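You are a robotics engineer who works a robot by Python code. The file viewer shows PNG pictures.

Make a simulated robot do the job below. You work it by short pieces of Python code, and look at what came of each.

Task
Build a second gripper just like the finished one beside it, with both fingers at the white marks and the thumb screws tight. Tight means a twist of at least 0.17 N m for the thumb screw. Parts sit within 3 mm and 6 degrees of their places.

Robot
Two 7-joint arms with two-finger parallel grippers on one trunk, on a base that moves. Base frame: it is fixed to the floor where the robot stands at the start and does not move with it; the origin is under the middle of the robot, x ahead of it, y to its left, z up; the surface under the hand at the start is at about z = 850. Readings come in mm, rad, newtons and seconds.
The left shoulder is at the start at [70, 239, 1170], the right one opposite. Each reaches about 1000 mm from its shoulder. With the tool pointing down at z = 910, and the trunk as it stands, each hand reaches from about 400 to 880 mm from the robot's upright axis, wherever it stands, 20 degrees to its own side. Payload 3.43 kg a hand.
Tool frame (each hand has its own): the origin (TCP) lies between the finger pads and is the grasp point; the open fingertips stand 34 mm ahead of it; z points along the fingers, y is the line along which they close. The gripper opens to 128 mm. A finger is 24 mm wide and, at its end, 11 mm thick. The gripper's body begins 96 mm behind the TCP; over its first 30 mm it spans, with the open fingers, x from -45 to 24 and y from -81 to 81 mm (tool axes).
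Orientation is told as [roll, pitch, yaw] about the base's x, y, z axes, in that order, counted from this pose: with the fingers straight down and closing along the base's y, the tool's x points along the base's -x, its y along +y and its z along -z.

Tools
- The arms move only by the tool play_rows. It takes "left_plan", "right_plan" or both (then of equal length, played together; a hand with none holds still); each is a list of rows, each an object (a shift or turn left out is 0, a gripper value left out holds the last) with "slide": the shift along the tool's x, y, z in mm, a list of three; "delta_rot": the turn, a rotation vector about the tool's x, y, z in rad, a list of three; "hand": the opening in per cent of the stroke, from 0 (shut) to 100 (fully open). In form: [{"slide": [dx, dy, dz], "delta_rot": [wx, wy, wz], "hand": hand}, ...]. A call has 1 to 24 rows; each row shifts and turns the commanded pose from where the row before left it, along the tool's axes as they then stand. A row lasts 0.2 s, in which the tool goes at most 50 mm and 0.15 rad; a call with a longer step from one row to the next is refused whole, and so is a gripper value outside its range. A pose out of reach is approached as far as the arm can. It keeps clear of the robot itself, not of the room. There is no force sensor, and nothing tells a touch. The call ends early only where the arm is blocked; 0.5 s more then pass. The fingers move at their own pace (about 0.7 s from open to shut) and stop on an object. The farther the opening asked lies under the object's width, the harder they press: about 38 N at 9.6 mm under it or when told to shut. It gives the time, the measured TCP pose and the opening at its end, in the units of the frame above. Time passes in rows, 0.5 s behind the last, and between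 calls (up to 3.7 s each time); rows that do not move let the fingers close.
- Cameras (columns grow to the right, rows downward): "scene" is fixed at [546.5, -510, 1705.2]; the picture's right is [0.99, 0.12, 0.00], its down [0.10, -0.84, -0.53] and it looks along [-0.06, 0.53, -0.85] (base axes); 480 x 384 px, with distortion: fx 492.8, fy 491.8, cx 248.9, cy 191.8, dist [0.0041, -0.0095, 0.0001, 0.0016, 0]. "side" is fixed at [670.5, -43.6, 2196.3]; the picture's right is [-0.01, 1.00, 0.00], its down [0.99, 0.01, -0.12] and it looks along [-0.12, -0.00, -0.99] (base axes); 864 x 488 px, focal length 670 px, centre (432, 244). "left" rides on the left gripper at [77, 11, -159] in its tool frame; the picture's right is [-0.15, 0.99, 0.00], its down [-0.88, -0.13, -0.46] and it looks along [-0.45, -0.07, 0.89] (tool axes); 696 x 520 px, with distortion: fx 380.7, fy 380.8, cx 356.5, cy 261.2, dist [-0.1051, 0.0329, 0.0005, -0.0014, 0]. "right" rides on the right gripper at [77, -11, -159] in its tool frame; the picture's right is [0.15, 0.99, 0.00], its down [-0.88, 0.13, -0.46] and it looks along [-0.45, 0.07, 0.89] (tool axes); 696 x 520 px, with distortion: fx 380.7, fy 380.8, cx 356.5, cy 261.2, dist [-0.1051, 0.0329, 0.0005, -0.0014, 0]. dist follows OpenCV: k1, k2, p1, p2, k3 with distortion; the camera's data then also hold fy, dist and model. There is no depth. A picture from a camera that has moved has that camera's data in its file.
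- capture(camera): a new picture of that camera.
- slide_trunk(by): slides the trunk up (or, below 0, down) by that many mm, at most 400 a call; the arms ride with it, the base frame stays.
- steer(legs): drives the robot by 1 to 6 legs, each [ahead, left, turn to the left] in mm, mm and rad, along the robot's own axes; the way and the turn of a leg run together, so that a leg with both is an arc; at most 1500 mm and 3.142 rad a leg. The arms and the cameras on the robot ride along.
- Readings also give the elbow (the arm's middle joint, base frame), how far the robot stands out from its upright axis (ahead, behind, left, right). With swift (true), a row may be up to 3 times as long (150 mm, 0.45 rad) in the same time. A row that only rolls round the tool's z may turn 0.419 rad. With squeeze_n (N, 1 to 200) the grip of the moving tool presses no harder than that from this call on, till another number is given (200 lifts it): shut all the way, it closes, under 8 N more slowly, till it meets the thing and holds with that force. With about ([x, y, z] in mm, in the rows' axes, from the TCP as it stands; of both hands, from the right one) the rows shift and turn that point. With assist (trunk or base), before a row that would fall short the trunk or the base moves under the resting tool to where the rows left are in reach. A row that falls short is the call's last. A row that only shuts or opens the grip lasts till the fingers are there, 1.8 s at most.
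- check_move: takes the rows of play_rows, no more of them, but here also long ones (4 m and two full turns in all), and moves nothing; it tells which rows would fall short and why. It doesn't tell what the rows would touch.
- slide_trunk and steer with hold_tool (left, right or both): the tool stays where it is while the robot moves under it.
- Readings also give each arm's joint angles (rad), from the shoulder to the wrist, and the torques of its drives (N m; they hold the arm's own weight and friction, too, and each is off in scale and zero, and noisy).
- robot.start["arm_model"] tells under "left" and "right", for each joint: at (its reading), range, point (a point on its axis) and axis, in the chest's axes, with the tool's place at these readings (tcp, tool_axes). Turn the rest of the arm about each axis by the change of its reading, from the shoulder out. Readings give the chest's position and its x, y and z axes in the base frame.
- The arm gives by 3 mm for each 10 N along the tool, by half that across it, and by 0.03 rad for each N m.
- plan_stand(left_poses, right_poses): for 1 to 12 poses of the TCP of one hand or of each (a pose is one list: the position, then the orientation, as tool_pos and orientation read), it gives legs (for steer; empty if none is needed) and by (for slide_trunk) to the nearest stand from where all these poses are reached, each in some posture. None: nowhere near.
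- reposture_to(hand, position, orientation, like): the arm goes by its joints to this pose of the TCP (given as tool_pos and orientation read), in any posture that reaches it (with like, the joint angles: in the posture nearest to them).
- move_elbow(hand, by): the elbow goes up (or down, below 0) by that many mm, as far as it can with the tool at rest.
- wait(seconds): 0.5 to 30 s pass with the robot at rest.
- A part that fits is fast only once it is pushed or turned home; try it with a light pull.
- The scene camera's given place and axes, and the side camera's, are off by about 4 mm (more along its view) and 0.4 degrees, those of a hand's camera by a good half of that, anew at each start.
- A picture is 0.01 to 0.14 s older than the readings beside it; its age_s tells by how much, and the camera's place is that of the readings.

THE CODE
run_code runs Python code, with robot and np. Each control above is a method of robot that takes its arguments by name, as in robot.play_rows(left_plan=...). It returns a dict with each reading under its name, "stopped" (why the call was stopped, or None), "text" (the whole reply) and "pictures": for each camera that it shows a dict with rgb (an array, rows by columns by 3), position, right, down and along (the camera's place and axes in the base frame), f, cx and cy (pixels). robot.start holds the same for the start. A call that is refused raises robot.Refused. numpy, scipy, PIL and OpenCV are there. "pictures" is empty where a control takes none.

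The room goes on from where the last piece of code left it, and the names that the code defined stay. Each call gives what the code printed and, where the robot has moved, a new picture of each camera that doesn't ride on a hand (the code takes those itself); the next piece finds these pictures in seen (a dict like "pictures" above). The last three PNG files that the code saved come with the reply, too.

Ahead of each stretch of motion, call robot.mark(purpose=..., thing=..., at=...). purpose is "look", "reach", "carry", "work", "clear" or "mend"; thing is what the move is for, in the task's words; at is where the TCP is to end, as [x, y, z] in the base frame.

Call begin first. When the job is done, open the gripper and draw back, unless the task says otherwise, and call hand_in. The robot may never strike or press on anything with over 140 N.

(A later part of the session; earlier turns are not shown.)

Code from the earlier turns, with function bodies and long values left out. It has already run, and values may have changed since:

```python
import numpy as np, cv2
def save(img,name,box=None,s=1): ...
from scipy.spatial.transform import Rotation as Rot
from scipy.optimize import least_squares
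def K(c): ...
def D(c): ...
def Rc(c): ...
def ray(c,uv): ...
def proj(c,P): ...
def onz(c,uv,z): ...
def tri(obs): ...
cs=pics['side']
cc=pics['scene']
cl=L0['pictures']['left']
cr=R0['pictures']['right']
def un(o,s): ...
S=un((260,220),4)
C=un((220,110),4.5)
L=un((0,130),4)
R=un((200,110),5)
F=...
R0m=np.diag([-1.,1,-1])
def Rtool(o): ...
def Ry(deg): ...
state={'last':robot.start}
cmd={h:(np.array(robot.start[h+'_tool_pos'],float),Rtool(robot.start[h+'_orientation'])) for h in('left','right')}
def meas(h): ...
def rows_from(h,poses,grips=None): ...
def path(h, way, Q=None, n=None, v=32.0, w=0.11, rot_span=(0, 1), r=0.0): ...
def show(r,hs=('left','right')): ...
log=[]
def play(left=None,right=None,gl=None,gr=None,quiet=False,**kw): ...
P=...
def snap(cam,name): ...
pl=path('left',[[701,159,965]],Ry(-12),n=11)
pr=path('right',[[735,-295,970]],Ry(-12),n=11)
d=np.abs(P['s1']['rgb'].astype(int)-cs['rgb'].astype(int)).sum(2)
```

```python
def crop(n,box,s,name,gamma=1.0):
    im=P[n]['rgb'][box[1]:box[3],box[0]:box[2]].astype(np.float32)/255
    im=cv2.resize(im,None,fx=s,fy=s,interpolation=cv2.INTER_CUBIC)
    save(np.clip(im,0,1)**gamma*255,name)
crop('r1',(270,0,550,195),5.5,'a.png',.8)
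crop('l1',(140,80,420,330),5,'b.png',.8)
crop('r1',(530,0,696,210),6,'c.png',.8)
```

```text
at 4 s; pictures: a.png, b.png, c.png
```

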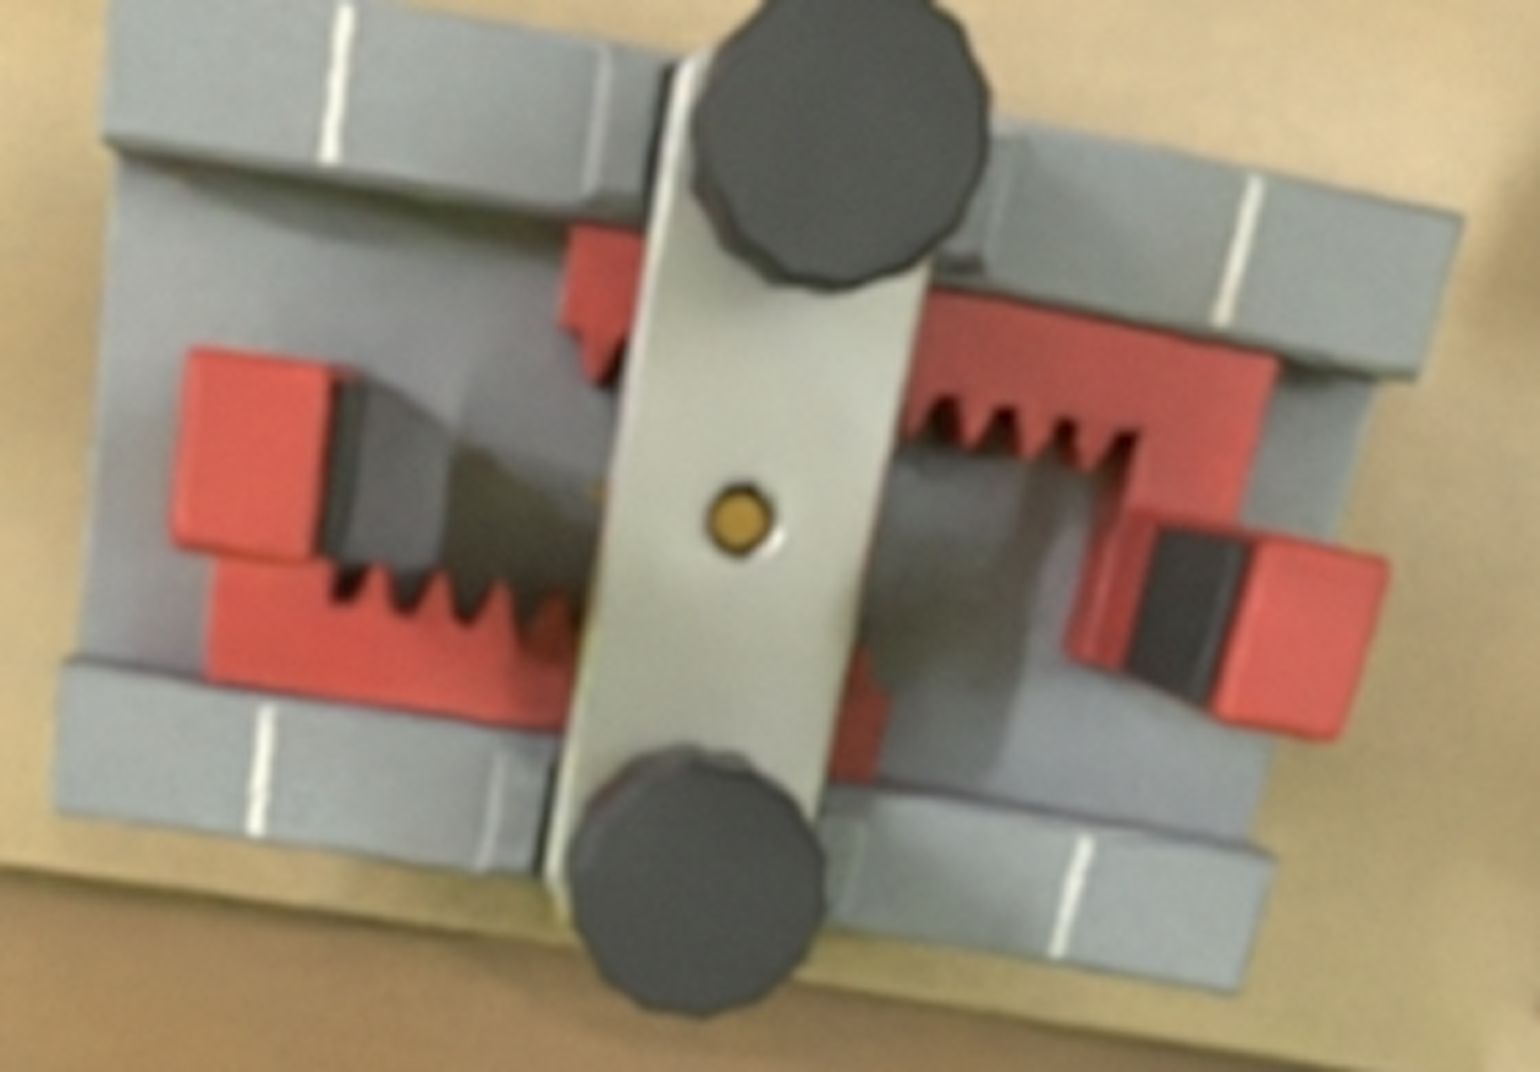

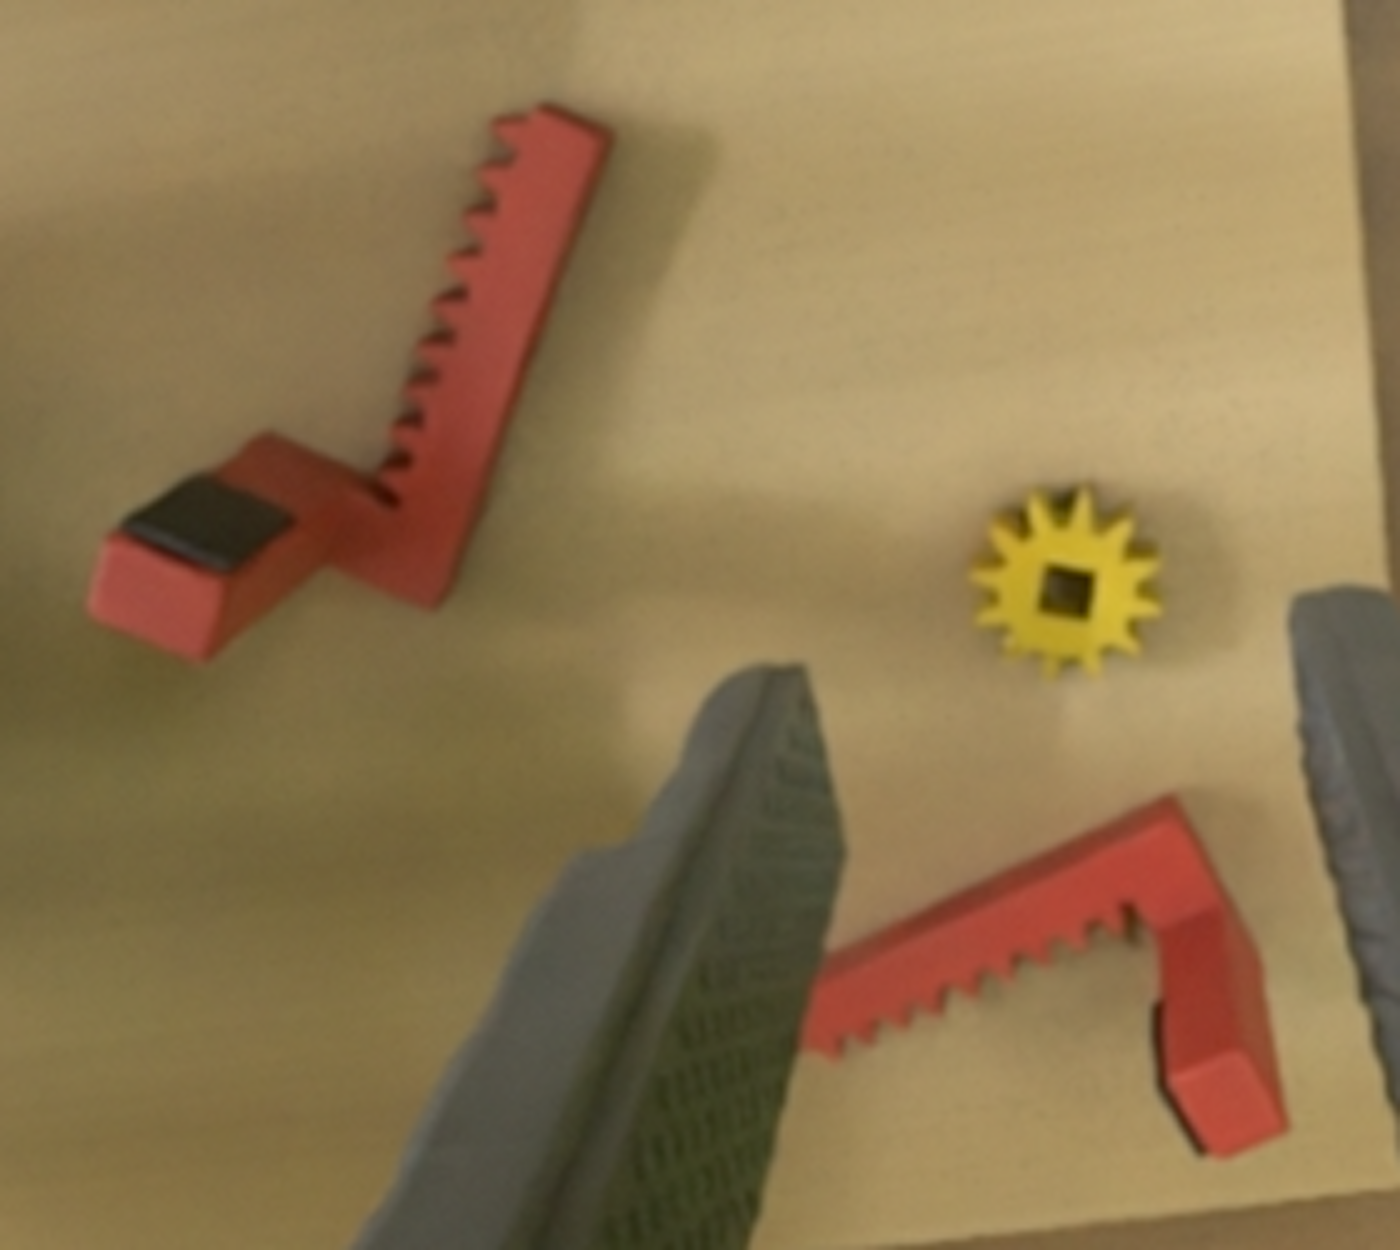

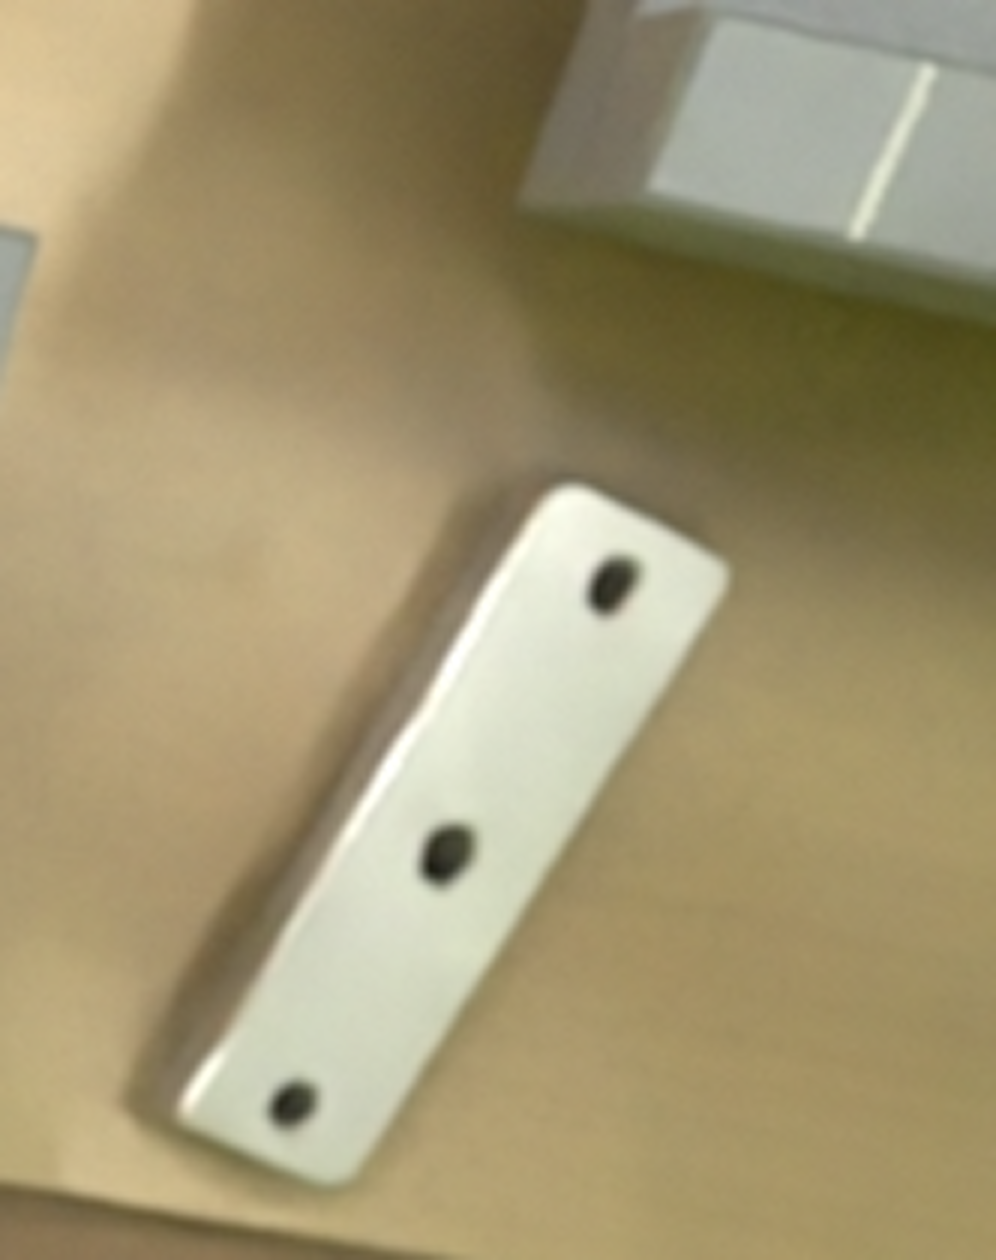

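```python
def blob(n,uv,rad=5,sign=-1,it=3):
    im=P[n]['rgb'].astype(float).mean(2)*sign
    u,v=uv
    for _ in range(it):
        x0,y0=int(round(u)),int(round(v));R_=int(np.ceil(rad))+1
        ys,xs=np.mgrid[max(0,y0-R_):min(im.shape[0],y0+R_+1),max(0,x0-R_):min(im.shape[1],x0+R_+1)]
        d=np.hypot(xs-u,ys-v);w=im[ys,xs];m=d<=rad
        bg=np.median(w[(d>rad-1.2)&m]);pk=w[m].max()
        ww=np.clip((w-bg)/(pk-bg)-.3,0,.4)*m
        u,v=(ww*xs).sum()/ww.sum(),(ww*ys).sum()/ww.sum()
    return (u,v)
nm={id(cs):'s0',id(cc):'c0',id(cl):'l0',id(cr):'r0'}
OBS={k:{nm[id(c)]:uv for c,uv in v} for k,v in F.items() if k!='pintop'}
A_=un((270,0),5.5);B_=un((140,80),5);C_=un((530,0),6);H2=un((0,0),2)
def add(n,**kw):
    for k,uv in kw.items(): OBS.setdefault(k,{})[n]=uv
add('r1',mpin=A_(740,521),mscrF=A_(699,886),mmNL=A_(336,84),mmNR=A_(1238,250),mmFL=A_(261,771),mmFR=A_(1071,896),strN=C_(613,585),strM=C_(447,854),strF=C_(292,1103),mkFL=C_(892,152),brdFL=H2(496,308),
    mpostL=A_(252,455),mpostR=A_(1298,640),mcFR=A_(1237,994),mcNR=A_(1466,214),mcFL=A_(54,812),cFL=C_(648,190))
add('r0',mmNL=R(216,608),mmNR=R(533,713),mpostL=R(143,783),mpostR=R(479,893),mcFR=R(533,946),mcNR=R(618,712),mcFL=R(85,803),cFL=R(823,738))
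add('c0',mmNL=C(423,1082),mmNR=C(485,854),mmFL=C(600,1145),mmFR=C(653,911),mpostL=C(531,1083),mpostR=C(586,842))
add('s0',mmNL=S(166,339),mmNR=S(345,380),mmFL=S(132,470),mmFR=S(310,514),mpostL=S(128,407),mpostR=S(320,450),brdFL=S(42,496),postA=S(913,389),postB=S(1123,636))
add('l0',mmNR=L(161,470),mpostR=L(100,626),postA=L(963,366),postB=L(1361,655))
add('c0',postA=C(513,246),postB=C(768,98))
add('l1',holeF=H2(49,521),mkFR=H2(158,506),mkNR=H2(64,319),strN=H2(103,567),strM=H2(124,631),strF=H2(145,688),gear=B_(1068,592),brdNR=H2(803,18),postA=B_(155,598),postB=B_(1228,1102))
for k in('holeN','holeF','strN','strM','strF'):
    for n in OBS[k]:
        b=blob(n,OBS[k][n],{'r1':7,'l1':6}.get(n,3.8));OBS[k][n]=b
CAMS=['left','right','side','scene'];CORR={c:np.zeros(6) for c in CAMS};PC={}
def cam(n,corr=None,pc=None):
    c=P[n];x=(CORR if corr is None else corr)[c['hand']]+(PC if pc is None else pc).get(n,np.zeros(6))
    M=Rc(c);M2=Rot.from_rotvec(np.radians(x[3:])).as_matrix()@M
    return dict(c,position=np.array(c['position'])+M.T@x[:3],right=M2[0],down=M2[1],along=M2[2])
PTS={}
EXTRA=[]
def bundle(verbose=True):
    keys=[k for k in OBS if len(OBS[k])>=2]
    pn=sorted({n for k in keys for n in OBS[k] if P[n]['hand'] in('left','right')})
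    x0=np.r_[np.concatenate([CORR[c] for c in CAMS]),np.concatenate([PC.get(n,np.zeros(6)) for n in pn]),np.concatenate([tri([(cam(n),uv) for n,uv in OBS[k].items()])[0] for k in keys])]
    byn={}
    for i,k in enumerate(keys):
        for n,uv in OBS[k].items(): byn.setdefault(n,[]).append((i,uv))
    def unpack(x):
        return {c:x[6*i:6*i+6] for i,c in enumerate(CAMS)},{n:x[24+6*i:30+6*i] for i,n in enumerate(pn)},x[24+6*len(pn):].reshape(-1,3)
    def f(x):
        co,pc,X=unpack(x);res=[]
        for n,l in byn.items():
            res.append(((np.atleast_2d(proj(cam(n,co,pc),X[[i for i,_ in l]]))-np.array([uv for _,uv in l]))/(.4 if P[n]['hand'] in('left','right') else .5)).ravel())
        for c in CAMS: res.append(co[c]/(np.array([1.7,1.7,2.2,.17,.17,.17]) if c in('left','right') else np.array([3,3,6,.3,.3,.3])))
        for n in pn: res.append(pc[n]/np.array([.2,.2,.2,.04,.04,.04]))
        pts=dict(zip(keys,X))
        for e in EXTRA: res.append(np.atleast_1d(e(co,pc,pts)).ravel())
        return np.concatenate(res)
    s=least_squares(f,x0,loss='soft_l1',f_scale=2.,x_scale='jac')
    co,pc,X=unpack(s.x);CORR.update(co);PC.update(pc);PTS.update(dict(zip(keys,X)))
    if verbose:
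        for c in CAMS: print(c,CORR[c])
        for k in keys: print(k,PTS[k],' '.join('%s:%.1f'%(n,np.linalg.norm(proj(cam(n),PTS[k])-OBS[k][n])) for n in OBS[k]))
bundle()
```

```text
left [-0.76 -0.36 -1.2   0.04 -0.15  0.21]
right [-0.15  1.48  1.58  0.18 -0.12 -0.07]
side [-0.3  -1.26 -0.63 -0.08  0.16 -0.17]
scene [ 2.86  2.21 -0.35  0.16 -0.36  0.02]
holeN [589.68 -56.81 903.17] s0:0.1 c0:0.2 l0:0.0 r0:0.1
holeF [653.29 -70.86 902.89] s0:0.2 c0:0.5 l0:0.1 r0:0.2 l1:0.0
strN [ 682.94 -105.01  866.98] s0:0.1 c0:0.2 l0:0.2 r0:0.6 r1:0.1 l1:0.1
strM [ 712.26 -118.5   866.86] s0:0.3 c0:0.2 l0:0.1 r0:0.4 r1:0.1 l1:0.1
strF [ 741.86 -131.99  866.82] s0:0.2 c0:0.1 l0:0.2 r0:0.3 r1:0.1 l1:0.1
gear [704.02 157.32 868.91] s0:0.4 c0:0.1 l0:0.3 l1:0.2
scrA [ 530.44 -294.19  894.78] s0:0.0 c0:0.2 r0:0.1
scrB [ 542.01 -240.53  894.52] s0:0.1 c0:0.2 r0:0.1
mscrN [ 640.35 -256.88  929.74] s0:0.1 c0:0.2 r0:0.1
mscrF [ 704.64 -270.86  929.22] s0:0.2 c0:0.5 r0:0.6 l0:0.1 r1:0.2
mpin [ 673.1  -264.42  911.89] s0:0.3 c0:0.2 r0:0.4 l0:0.1 r1:0.2
mkNL [580.15 -99.91 903.99] s0:0.2 c0:0.6 l0:0.2 r0:0.3
mkNR [599.12 -13.41 904.3 ] s0:0.5 c0:0.4 l0:0.2 r0:0.7 l1:0.3
mkFL [ 643.75 -113.6   904.04] s0:0.9 c0:0.0 l0:0.4 r0:0.4 r1:0.1
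mkFR [662.58 -27.22 903.83] s0:0.4 c0:0.2 l0:0.3 r0:0.3 l1:0.0
brdNR [603.19 226.59 857.95] s0:0.5 c0:0.3 l0:0.1 l1:0.0
brdFR [826.48 178.26 859.25] s0:0.3 c0:0.4 l0:0.2
brdNL [ 485.22 -320.09  858.87] s0:0.5 c0:0.4 r0:0.3
mmNL [ 632.18 -300.43  903.23] r1:0.0 r0:0.1 c0:0.3 s0:0.3
mmNR [ 650.67 -214.22  903.55] r1:0.1 r0:0.1 c0:0.4 s0:0.4 l0:0.6
mmFL [ 695.52 -314.25  902.26] r1:0.2 c0:0.4 s0:0.7
mmFR [ 713.59 -228.23  904.39] r1:0.1 c0:0.3 s0:0.3
brdFL [ 707.96 -367.94  861.43] r1:0.1 s0:0.4
mpostL [ 663.6  -307.67  945.38] r1:0.1 r0:0.2 c0:0.3 s0:0.7
mpostR [ 682.84 -220.56  944.6 ] r1:0.2 r0:0.7 c0:0.8 s0:0.9 l0:0.1
mcFR [ 726.11 -208.03  902.11] r1:0.0 r0:0.1
mcNR [ 648.07 -191.3   902.5 ] r1:0.1 r0:0.3
mcFL [ 698.5  -337.06  900.8 ] r1:0.1 r0:0.2
cFL [ 646.05 -136.07  904.71] r1:0.1 r0:0.3
postA [652.79  59.58 911.66] s0:0.9 l0:0.1 c0:0.4 l1:0.1
postB [765.91 157.56 910.78] s0:0.4 l0:0.2 c0:0.3 l1:0.1
at 4 s; pictures: none, as the robot has not moved
```

```python
def ortho(n,c0,yaw,z,ur,vr,s=10,grid=10,gamma=.8,c=None):
    # image x = u (base +y turned by yaw), image y = v (base +x turned by yaw)
    a=np.radians(yaw);ev=np.array([np.cos(a),np.sin(a),0]);eu=np.array([-np.sin(a),np.cos(a),0])
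    us=np.arange(ur[0],ur[1],1/s);vs=np.arange(vr[0],vr[1],1/s);U,V=np.meshgrid(us,vs)
    X=np.array([c0[0],c0[1],z])+U[...,None]*eu+V[...,None]*ev
    uv=fproj(cam(n) if c is None else c,X.reshape(-1,3)).reshape(U.shape+(2,)).astype(np.float32)
    im=cv2.remap(P[n]['rgb'],uv[...,0],uv[...,1],cv2.INTER_CUBIC)
    im=(np.clip(im/255.,0,1)**gamma*255).astype(np.uint8)
    if grid:
        ov=im.copy()
        for u in np.arange(np.ceil(ur[0]/grid)*grid,ur[1],grid):
            x=int(round((u-ur[0])*s));cv2.line(ov,(x,0),(x,im.shape[0]),(0,255,255),1);cv2.putText(im,'%g'%u,(x+2,12),0,.45,(0,0,255),1)
        for v in np.arange(np.ceil(vr[0]/grid)*grid,vr[1],grid):
            y=int(round((v-vr[0])*s));cv2.line(ov,(0,y),(im.shape[1],y),(0,255,255),1);cv2.putText(im,'%g'%v,(2,y-2),0,.45,(0,0,255),1)
        im=cv2.addWeighted(im,.7,ov,.3,0)
    return im
def fproj(c,X):
    Q=(np.atleast_2d(X)-np.array(c['position']))@Rc(c).T;x=Q[:,0]/Q[:,2];y=Q[:,1]/Q[:,2];k1,k2,p1,p2,k3=D(c);r2=x*x+y*y
    g=1+k1*r2+k2*r2*r2+k3*r2**3
    return np.c_[c['f']*(x*g+2*p1*x*y+p2*(r2+2*x*x))+c['cx'],c.get('fy',c['f'])*(y*g+p1*(r2+2*y*y)+2*p2*x*y)+c['cy']]
mc=np.mean([PTS[k] for k in('mmNL','mmNR','mmFL','mmFR')],0);d=PTS['mmNR']-PTS['mmNL']+PTS['mmFR']-PTS['mmFL'];myaw=np.degrees(np.arctan2(-d[0],d[1]));print(mc,myaw,np.linalg.norm(d)/4)
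hc=np.mean([PTS[k] for k in('mkNL','mkNR','mkFL','mkFR')],0);d=PTS['mkNR']-PTS['mkNL']+PTS['mkFR']-PTS['mkFL'];hyaw=np.degrees(np.arctan2(-d[0],d[1]));print(hc,hyaw,np.linalg.norm(d)/4)
save(ortho('r1',mc,myaw,902.5,(-75,75),(-45,45)),'a.png')
save(ortho('l1',PTS['postA'],44,868.5,(-30,80),(-30,40),12),'b.png')
save(ortho('l1',PTS['gear'],-12,869,(-20,20),(-20,20),20,5),'c.png')
```

```text
[ 672.99 -264.28  903.36] -11.987833075283769 44.022432565334995
[621.4  -63.53 904.04] -12.334187912161703 44.238984545927984
at 4 s; pictures: a.png, b.png, c.png
```

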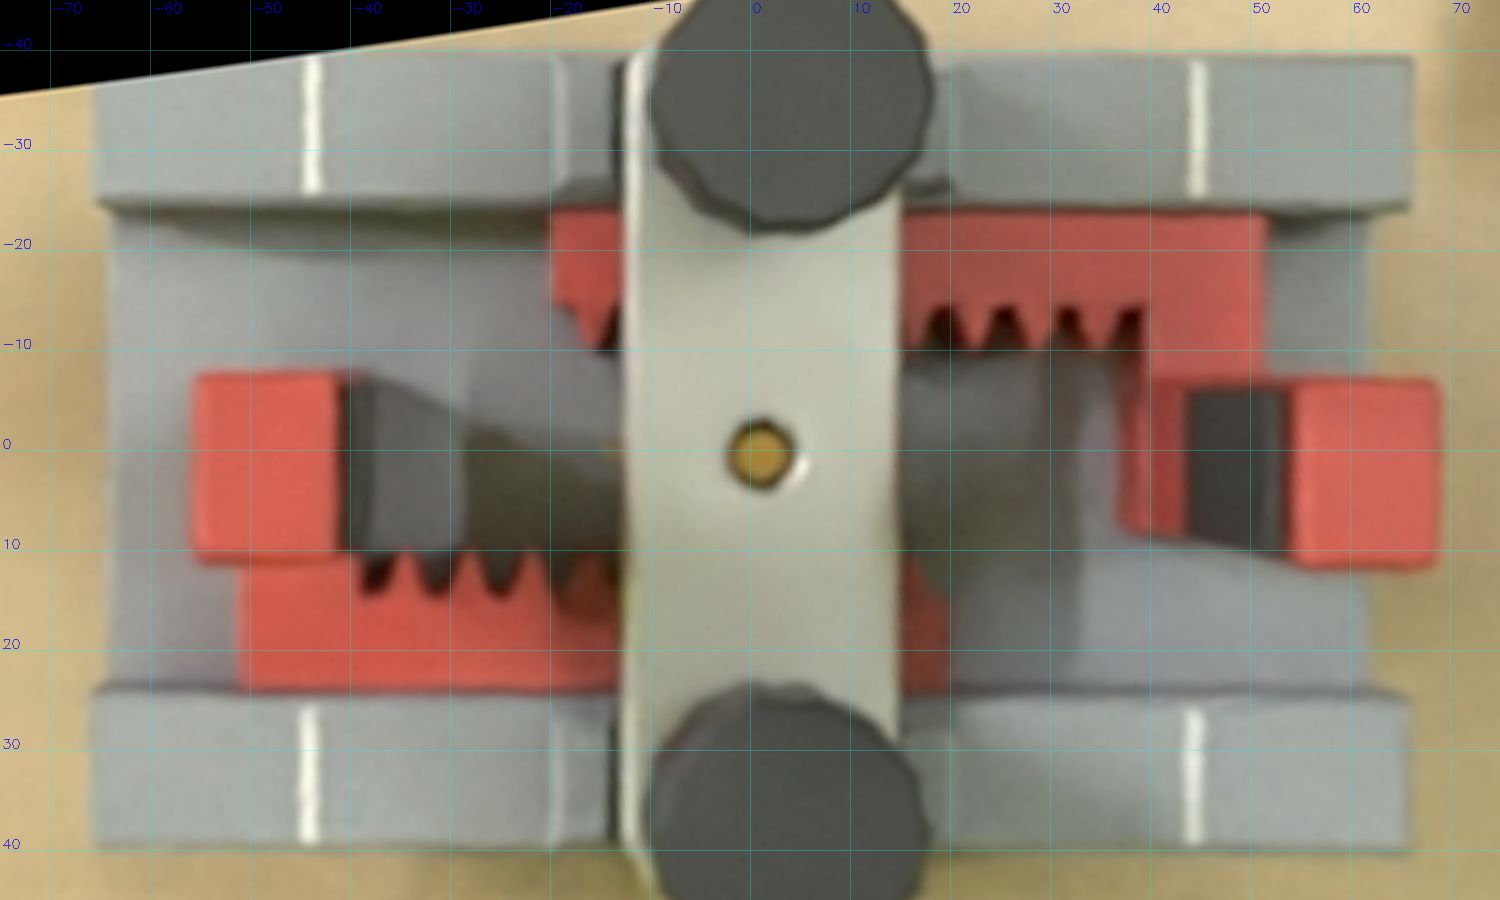

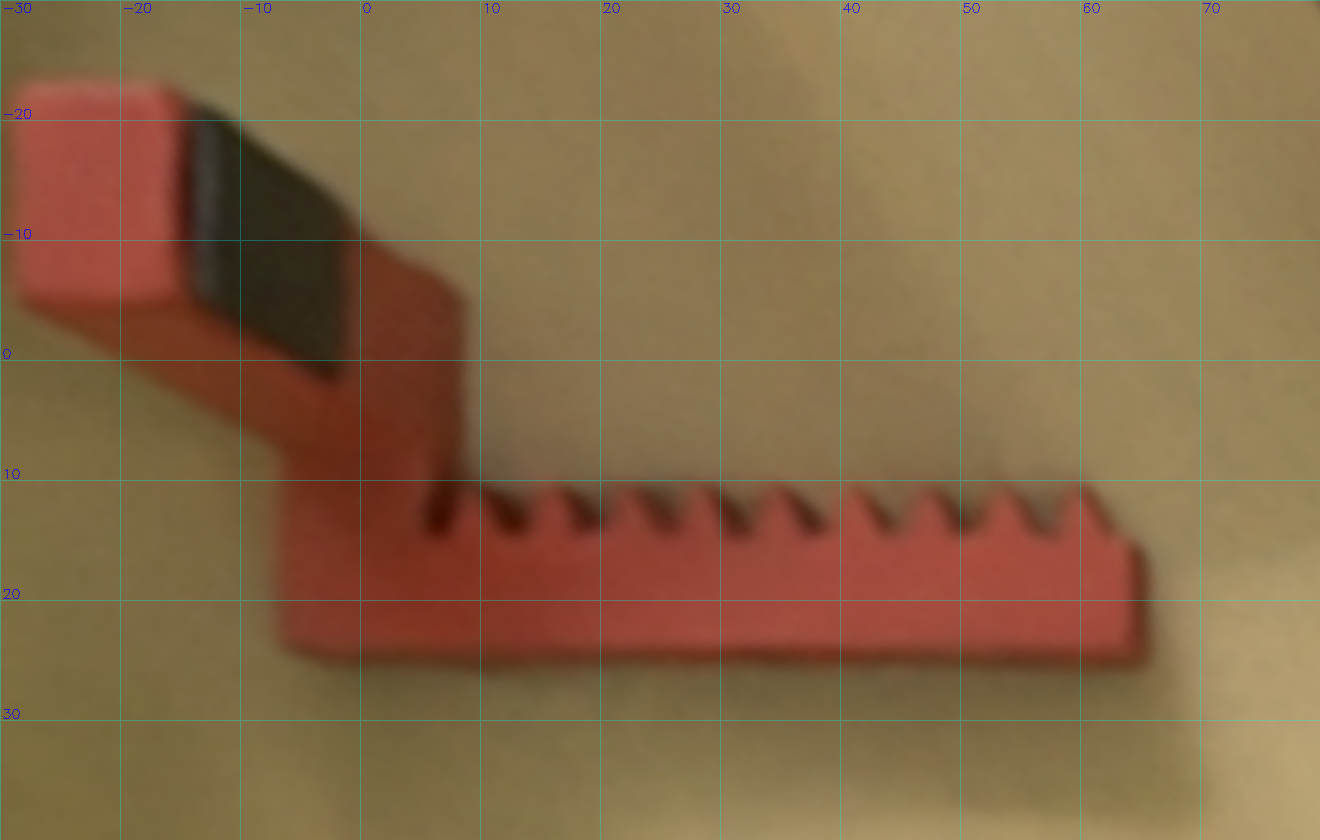

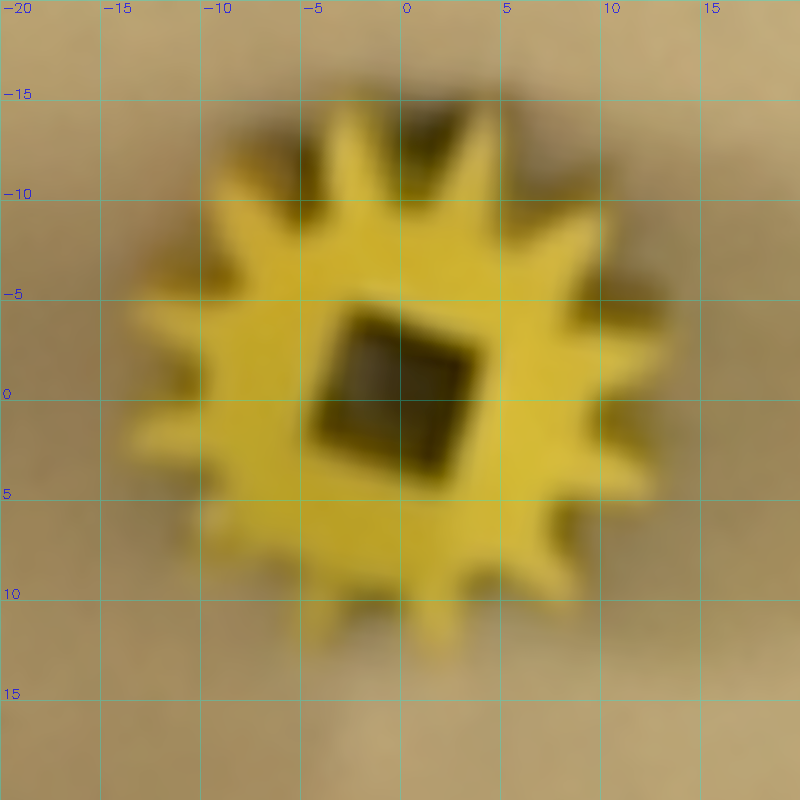

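```python
def plane(n,O,eu,ev,ur,vr,s=10,grid=10,gamma=.6):
    us=np.arange(ur[0],ur[1],1/s);vs=np.arange(vr[0],vr[1],1/s);U,V=np.meshgrid(us,vs)
    X=np.array(O)+U[...,None]*eu+V[...,None]*ev
    uv=fproj(cam(n),X.reshape(-1,3)).reshape(U.shape+(2,)).astype(np.float32)
    im=cv2.remap(P[n]['rgb'],uv[...,0],uv[...,1],cv2.INTER_CUBIC)
    im=(np.clip(im/255.,0,1)**gamma*255).astype(np.uint8);ov=im.copy()
    for u in np.arange(np.ceil(ur[0]/grid)*grid,ur[1],grid):
        x=int(round((u-ur[0])*s));cv2.line(ov,(x,0),(x,im.shape[0]),(0,255,255),1);cv2.putText(im,'%g'%u,(x+2,12),0,.45,(0,0,255),1)
    for v in np.arange(np.ceil(vr[0]/grid)*grid,vr[1],grid):
        y=int(round((v-vr[0])*s));cv2.line(ov,(0,y),(im.shape[1],y),(0,255,255),1);cv2.putText(im,'%g'%v,(2,y-2),0,.45,(0,0,255),1)
    return cv2.addWeighted(im,.7,ov,.3,0)
p,Rm=P['l1']['tool']
save(plane('l1',p+Rm[:,0]*12,Rm[:,1],Rm[:,2],(-70,70),(-60,60),9),'a.png')
crop('c1',(330,50,410,160),9,'b.png',.7)
crop('l1',(0,130,130,280),8,'c.png',.8)
```

```text
at 4 s; pictures: a.png, b.png, c.png
```

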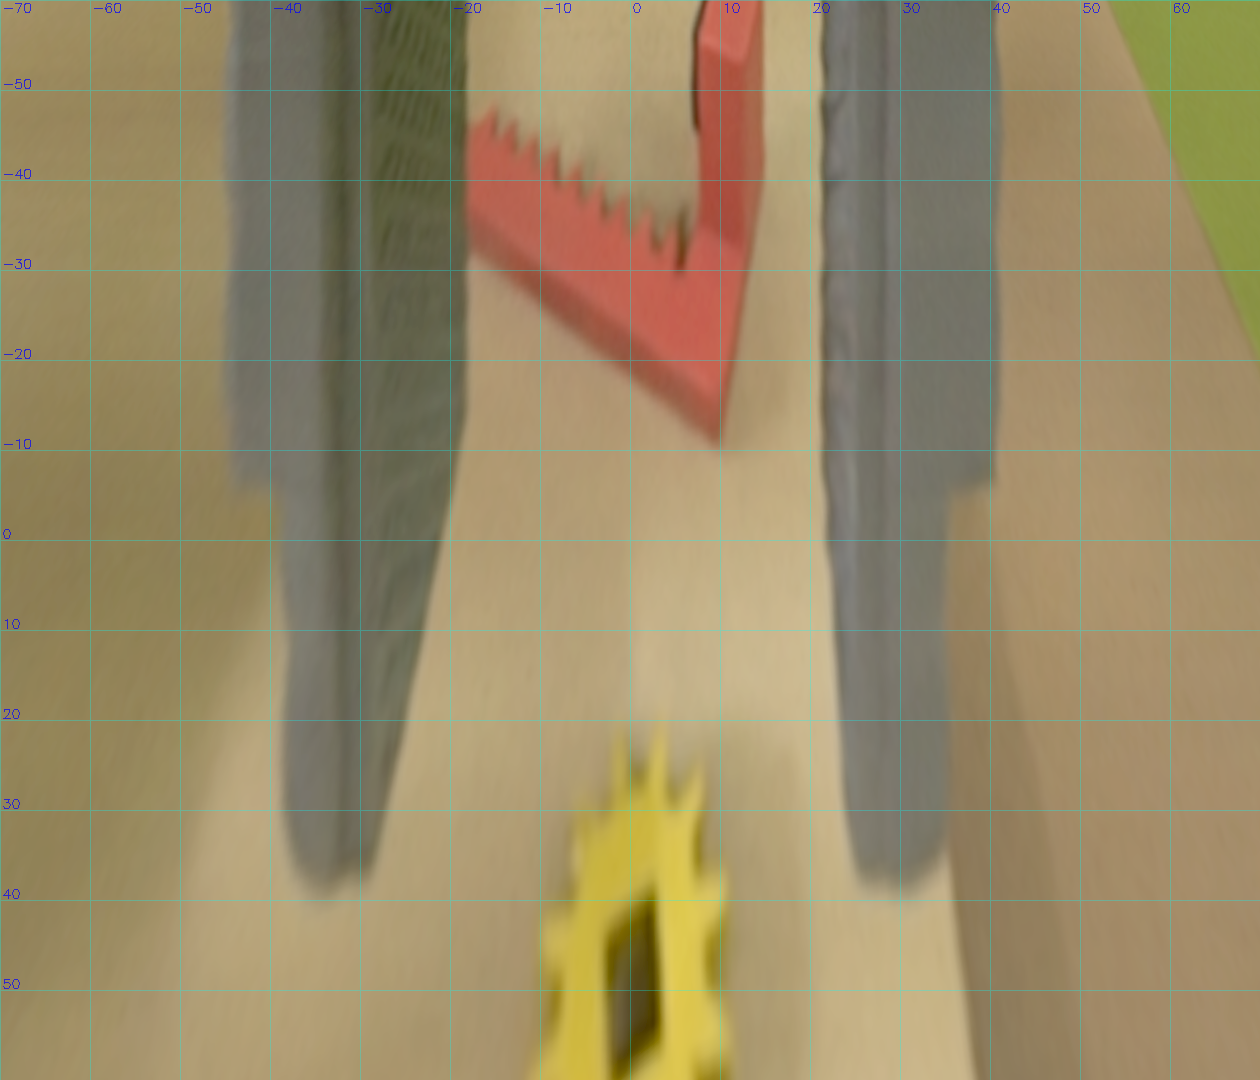

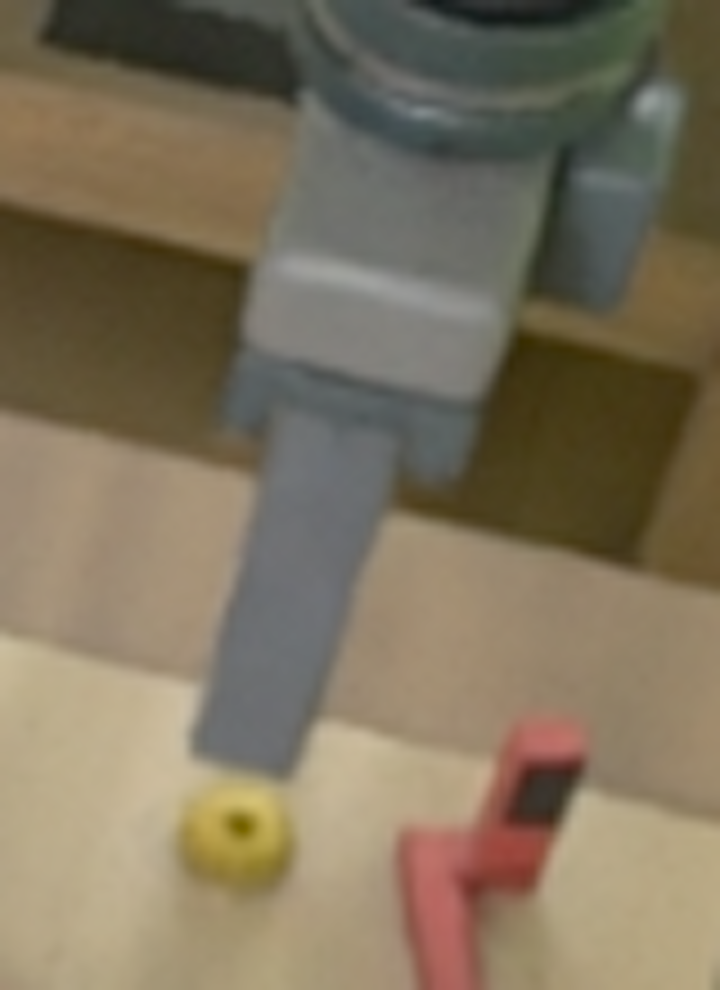

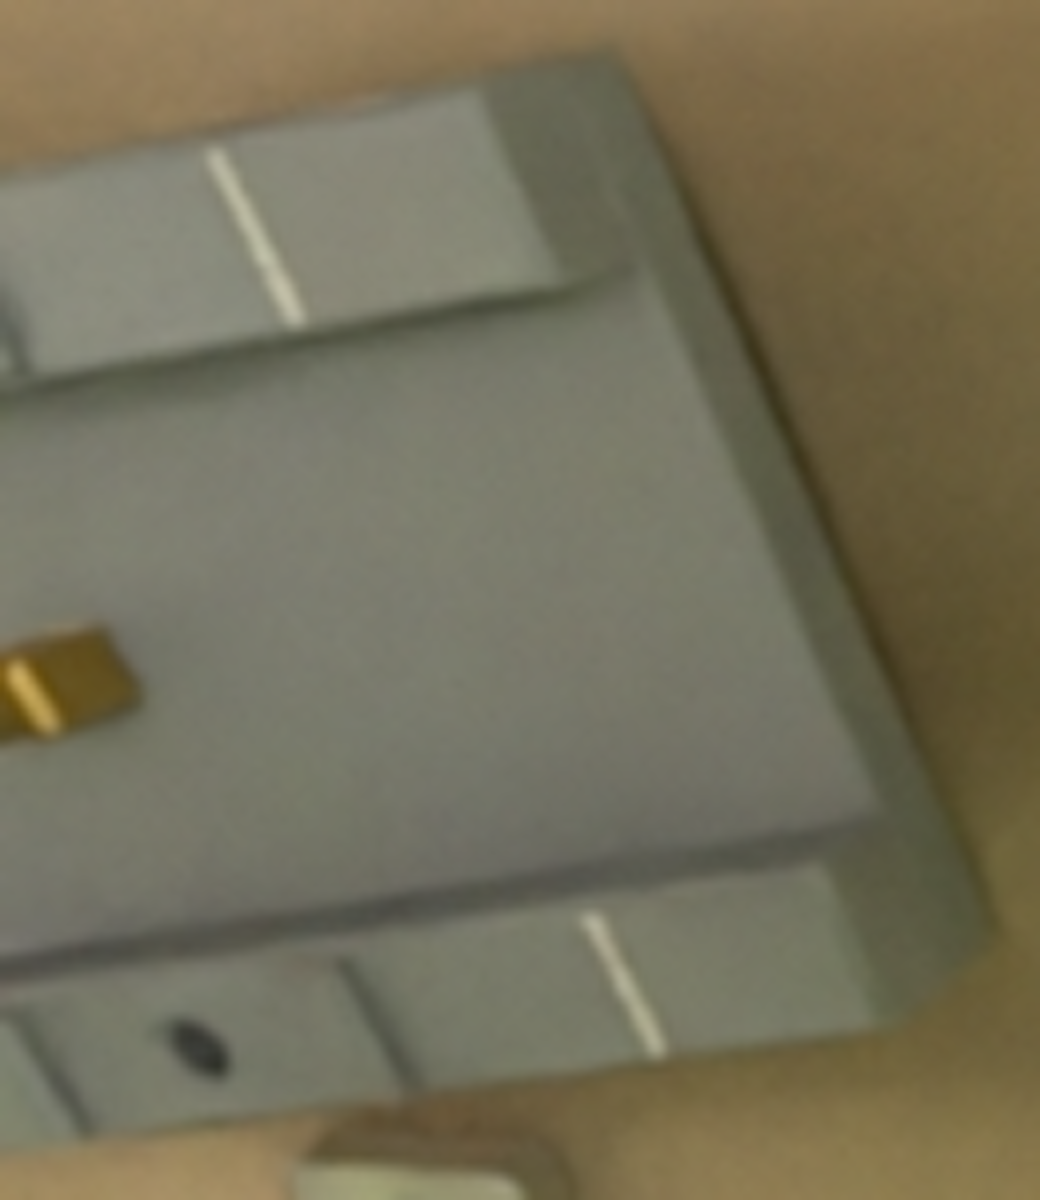

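```python
def tipsheet(items,name,s=10,hw=22,hh=32):
    ims=[]
    for n,w in items:
        p,Rm=P[n]['tool']
        for sg in(-1,1):
            X=np.array([p+Rm@np.array([x,sg*w/2,34]) for x in(12,-12)]);uv=fproj(cam(n),X);c0=np.round(uv.mean(0)).astype(int)
            box=(c0[0]-hw,c0[1]-hh,c0[0]+hw,c0[1]+hh)
            im=cv2.resize(P[n]['rgb'][box[1]:box[3],box[0]:box[2]],None,fx=s,fy=s,interpolation=cv2.INTER_CUBIC)
            im=((im/255.)**.7*255).astype(np.uint8)
            for q in uv: cv2.circle(im,(int((q[0]-box[0]+.5)*s),int((q[1]-box[1]+.5)*s)),3,(255,0,0),-1)
            print(n,sg,box[:2]);ims.append(im)
    save(np.hstack(ims),name)
tipsheet([('l0',128.1),('l1',51.8)],'a.png',9)
tipsheet([('r0',127.9),('r1',127.9)],'b.png',9)
```

```text
l0 -1 (np.int64(219), np.int64(208))
l0 1 (np.int64(448), np.int64(177))
l1 -1 (np.int64(287), np.int64(201))
l1 1 (np.int64(380), np.int64(189))
r0 -1 (np.int64(214), np.int64(174))
r0 1 (np.int64(446), np.int64(206))
r1 -1 (np.int64(214), np.int64(174))
r1 1 (np.int64(447), np.int64(206))
at 4 s; pictures: a.png, b.png
```

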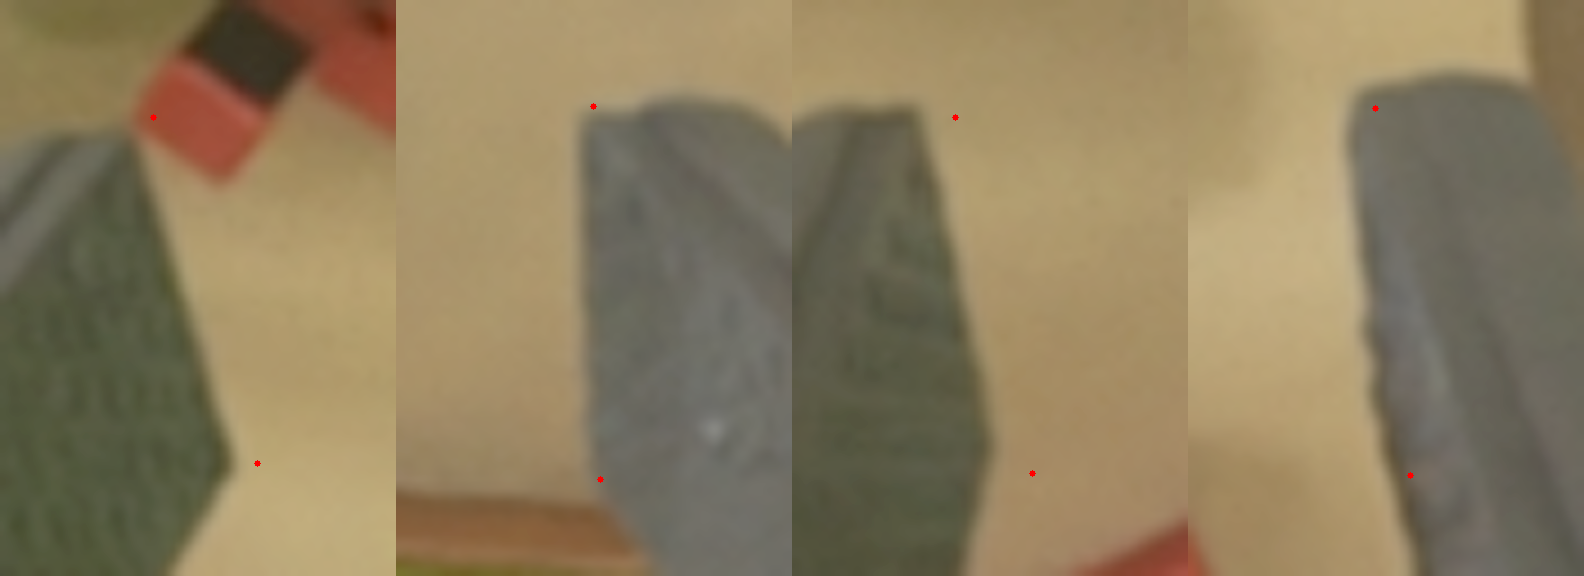

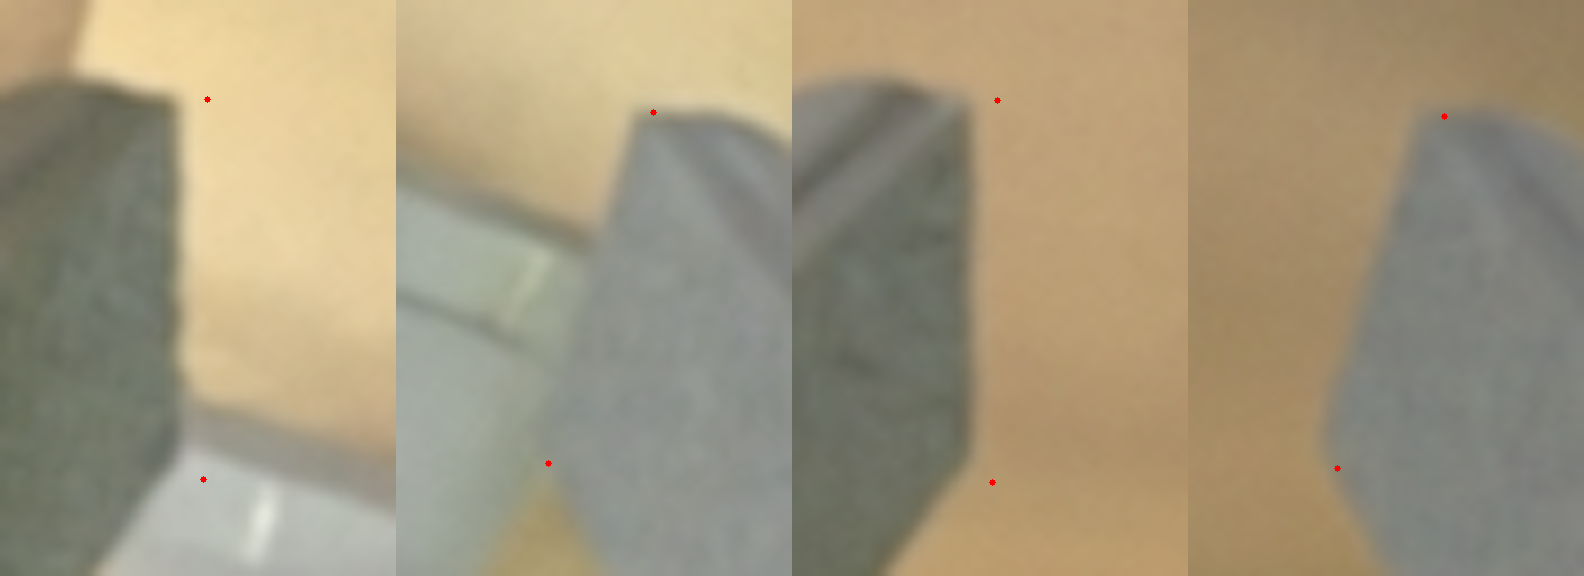

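```python
MNT={}
for h,n in(('left','l0'),('right','r0')):
    p,Rm=P[n]['tool'];MNT[h]=(Rm.T@(np.array(P[n]['position'])-p),Rc(P[n])@Rm);print(h,MNT[h][0],np.round(MNT[h][1],4).tolist())
Mi=np.diag([1,-1,1.]);Fl=np.diag([-1,1,1.])
pm=(MNT['left'][0]+Mi@MNT['right'][0])/2;Mm=(MNT['left'][1]+Fl@MNT['right'][1]@Mi)/2;u_,_,vt_=np.linalg.svd(Mm);Mm=u_@vt_
MNT={'left':(pm,Mm),'right':(Mi@pm,Fl@Mm@Mi)}
def toolof(n):
    c=P[n];pm,Mm=MNT[c['hand']];Rm=Rc(c).T@Mm;return np.array(c['position'])-Rm@pm,Rm
def ori(Rm): return np.degrees(Rot.from_matrix(Rm@R0m).as_euler('xyz'))
for n in('l1','r1'): print(toolof(n)[0],ori(toolof(n)[1]))
def toolcam(h,co=None):
    pm,Mm=MNT[h];x=(CORR if co is None else co)[h];M2=Rot.from_rotvec(np.radians(x[3:])).as_matrix()@Mm
    return dict(P['l0'],position=pm+Mm.T@x[:3],right=M2[0],down=M2[1],along=M2[2])
def tp(o,k,x,y): return (o[0]+(x-396*k+.5)/9-.5,o[1]+(y+.5)/9-.5)
TIP={'left':[((12,-64.05,34),tp((219,208),0,134,128)),((-12,-64.05,34),tp((219,208),0,235,466)),((12,64.05,34),tp((448,177),1,579,111)),((-12,64.05,34),tp((448,177),1,589,478)),
 ((12,-25.9,34),tp((287,201),2,919,103)),((-12,-25.9,34),tp((287,201),2,996,452)),((12,25.9,34),tp((380,189),3,1345,90))],
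 'right':[((12,-63.95,34),tp((214,174),0,179,96)),((-12,-63.95,34),tp((214,174),0,183,455)),((12,63.95,34),tp((446,206),1,635,107)),((-12,63.95,34),tp((446,206),1,537,445)),
 ((12,-63.95,34),tp((214,174),2,973,94)),((-12,-63.95,34),tp((214,174),2,975,458)),((12,63.95,34),tp((447,206),3,1421,105)),((-12,63.95,34),tp((447,206),3,1319,447))]}
for h in TIP: print(h,(fproj(toolcam(h),np.array([a for a,_ in TIP[h]]))-np.array([b for _,b in TIP[h]])).T)
```

```text
left [  75.33   13.37 -160.4 ] [[-0.1481, 0.989, 0.0016], [-0.8812, -0.1312, -0.4541], [-0.4489, -0.0686, 0.891]]
right [  77.28  -10.8  -158.97] [[0.146, 0.9893, 0.0006], [-0.8794, 0.13, -0.4579], [-0.4531, 0.0663, 0.889]]
[700.41 160.65 966.54] [  0.08  -0.11 -12.09]
[ 734.65 -293.52  969.86] [  0.09   0.05 -12.11]
left [[ 4.14  4.42  4.05  3.45  4.53  4.48  3.73]
 [-0.09  0.78  0.66  1.25 -0.05  0.77  0.27]]
right [[ 5.79  4.72  4.14  3.24  5.56  4.72  3.81  3.35]
 [-0.66  1.71 -0.23  1.15 -0.44  1.38 -0.01  0.93]]
at 4 s; pictures: none, as the robot has not moved
```

```python
for n in('l0','l1','r0','r1'):
    p,Rm=P[n]['tool'];print(n,P[n]['position'],p,Rm.T@(np.array(P[n]['position'])-p),np.round(Rc(P[n])@Rm,4).tolist())
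for h in('left','right'):
    for i in range(2):
        x=robot.capture(camera=h);c=x['pictures'][h];print(h,c['position'],c['right'].tolist(),c['along'].tolist(),c['age_s'],x['taken'])
print(log[-1]['text'])
```

```text
l0 [ 517.7  214.6 1320.6] [ 592.9  201.7 1160.1] [  75.33   13.37 -160.4 ] [[-0.1481, 0.989, 0.0016], [-0.8812, -0.1312, -0.4541], [-0.4489, -0.0686, 0.891]]
l1 [ 628.   188.3 1126.1] [701.  160.1 967. ] [  77.31   12.13 -159.1 ] [[-0.1451, 0.9894, -0.0011], [-0.8798, -0.1295, -0.4574], [-0.4527, -0.0654, 0.8892]]
r0 [ 417.3 -181.4 1365.8] [ 494.1 -170.6 1206.6] [  77.28  -10.8  -158.97] [[0.146, 0.9893, 0.0006], [-0.8794, 0.13, -0.4579], [-0.4531, 0.0663, 0.889]]
r1 [ 657.6 -289.6 1129.6] [ 734.7 -294.8  971.4] [  76.47  -10.98 -158.21] [[0.1476, 0.989, -0.0012], [-0.8807, 0.1309, -0.4552], [-0.4501, 0.0683, 0.8904]]
left [ 628.   188.3 1126.1] [0.351, 0.9363, 0.0011] [0.4287, -0.1596, -0.8892] 0.129 
left [ 628.   188.3 1126.1] [0.351, 0.9363, 0.0011] [0.4287, -0.1596, -0.8892] 0.129 
right [ 657.6 -289.6 1129.6] [0.0638, 0.9979, 0.0022] [0.4545, -0.0271, -0.8903] 0.137 
right [ 657.6 -289.6 1129.6] [0.0638, 0.9979, 0.0022] [0.4545, -0.0271, -0.8903] 0.137 
clock: 3.7
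left_tool_pos: [701.0, 160.1, 967.0]
left_orientation: [0.0, 0.0, -0.213]
left_grip_width: 51.8
left_joint angles: [1.641, 0.482, -1.593, 1.401, -1.517, 1.587, -2.433]
left_joint torques: [25.66, -0.62, 11.52, -2.52, 0.06, -0.01, -0.02]
left_elbow: [462.9, 407.9, 1198.3]
right_tool_pos: [734.7, -294.8, 971.4]
right_orientation: [0.001, 0.0, -0.212]
right_grip_width: 127.9
right_joint angles: [1.672, 0.623, -1.648, 1.246, -1.491, 1.574, -2.311]
right_joint torques: [22.14, -0.36, 4.76, 0.24, -0.03, 0.4, 0.1]
right_elbow: [435.3, -459.4, 1205.8]
left joints allow a turn about the tool's z of: [0.524, -5.411]
right joints allow a turn about the tool's z of: [5.411, -0.524]
trunk travel left (down, up): [-650.0, 290.0]
robot x, y, heading: [-1.5, 0.2, 0.002]
stands out: [788.0, 299.0, 483.0, 539.0]
chest position: [6.4, -0.0, 1171.1]
chest axes: [[1.0, 0.0, -0.0051], [0.0, 1.0, 0.0004], [0.0051, -0.0004, 1.0]]
at 4 s; pictures: none, as the robot has not moved
```

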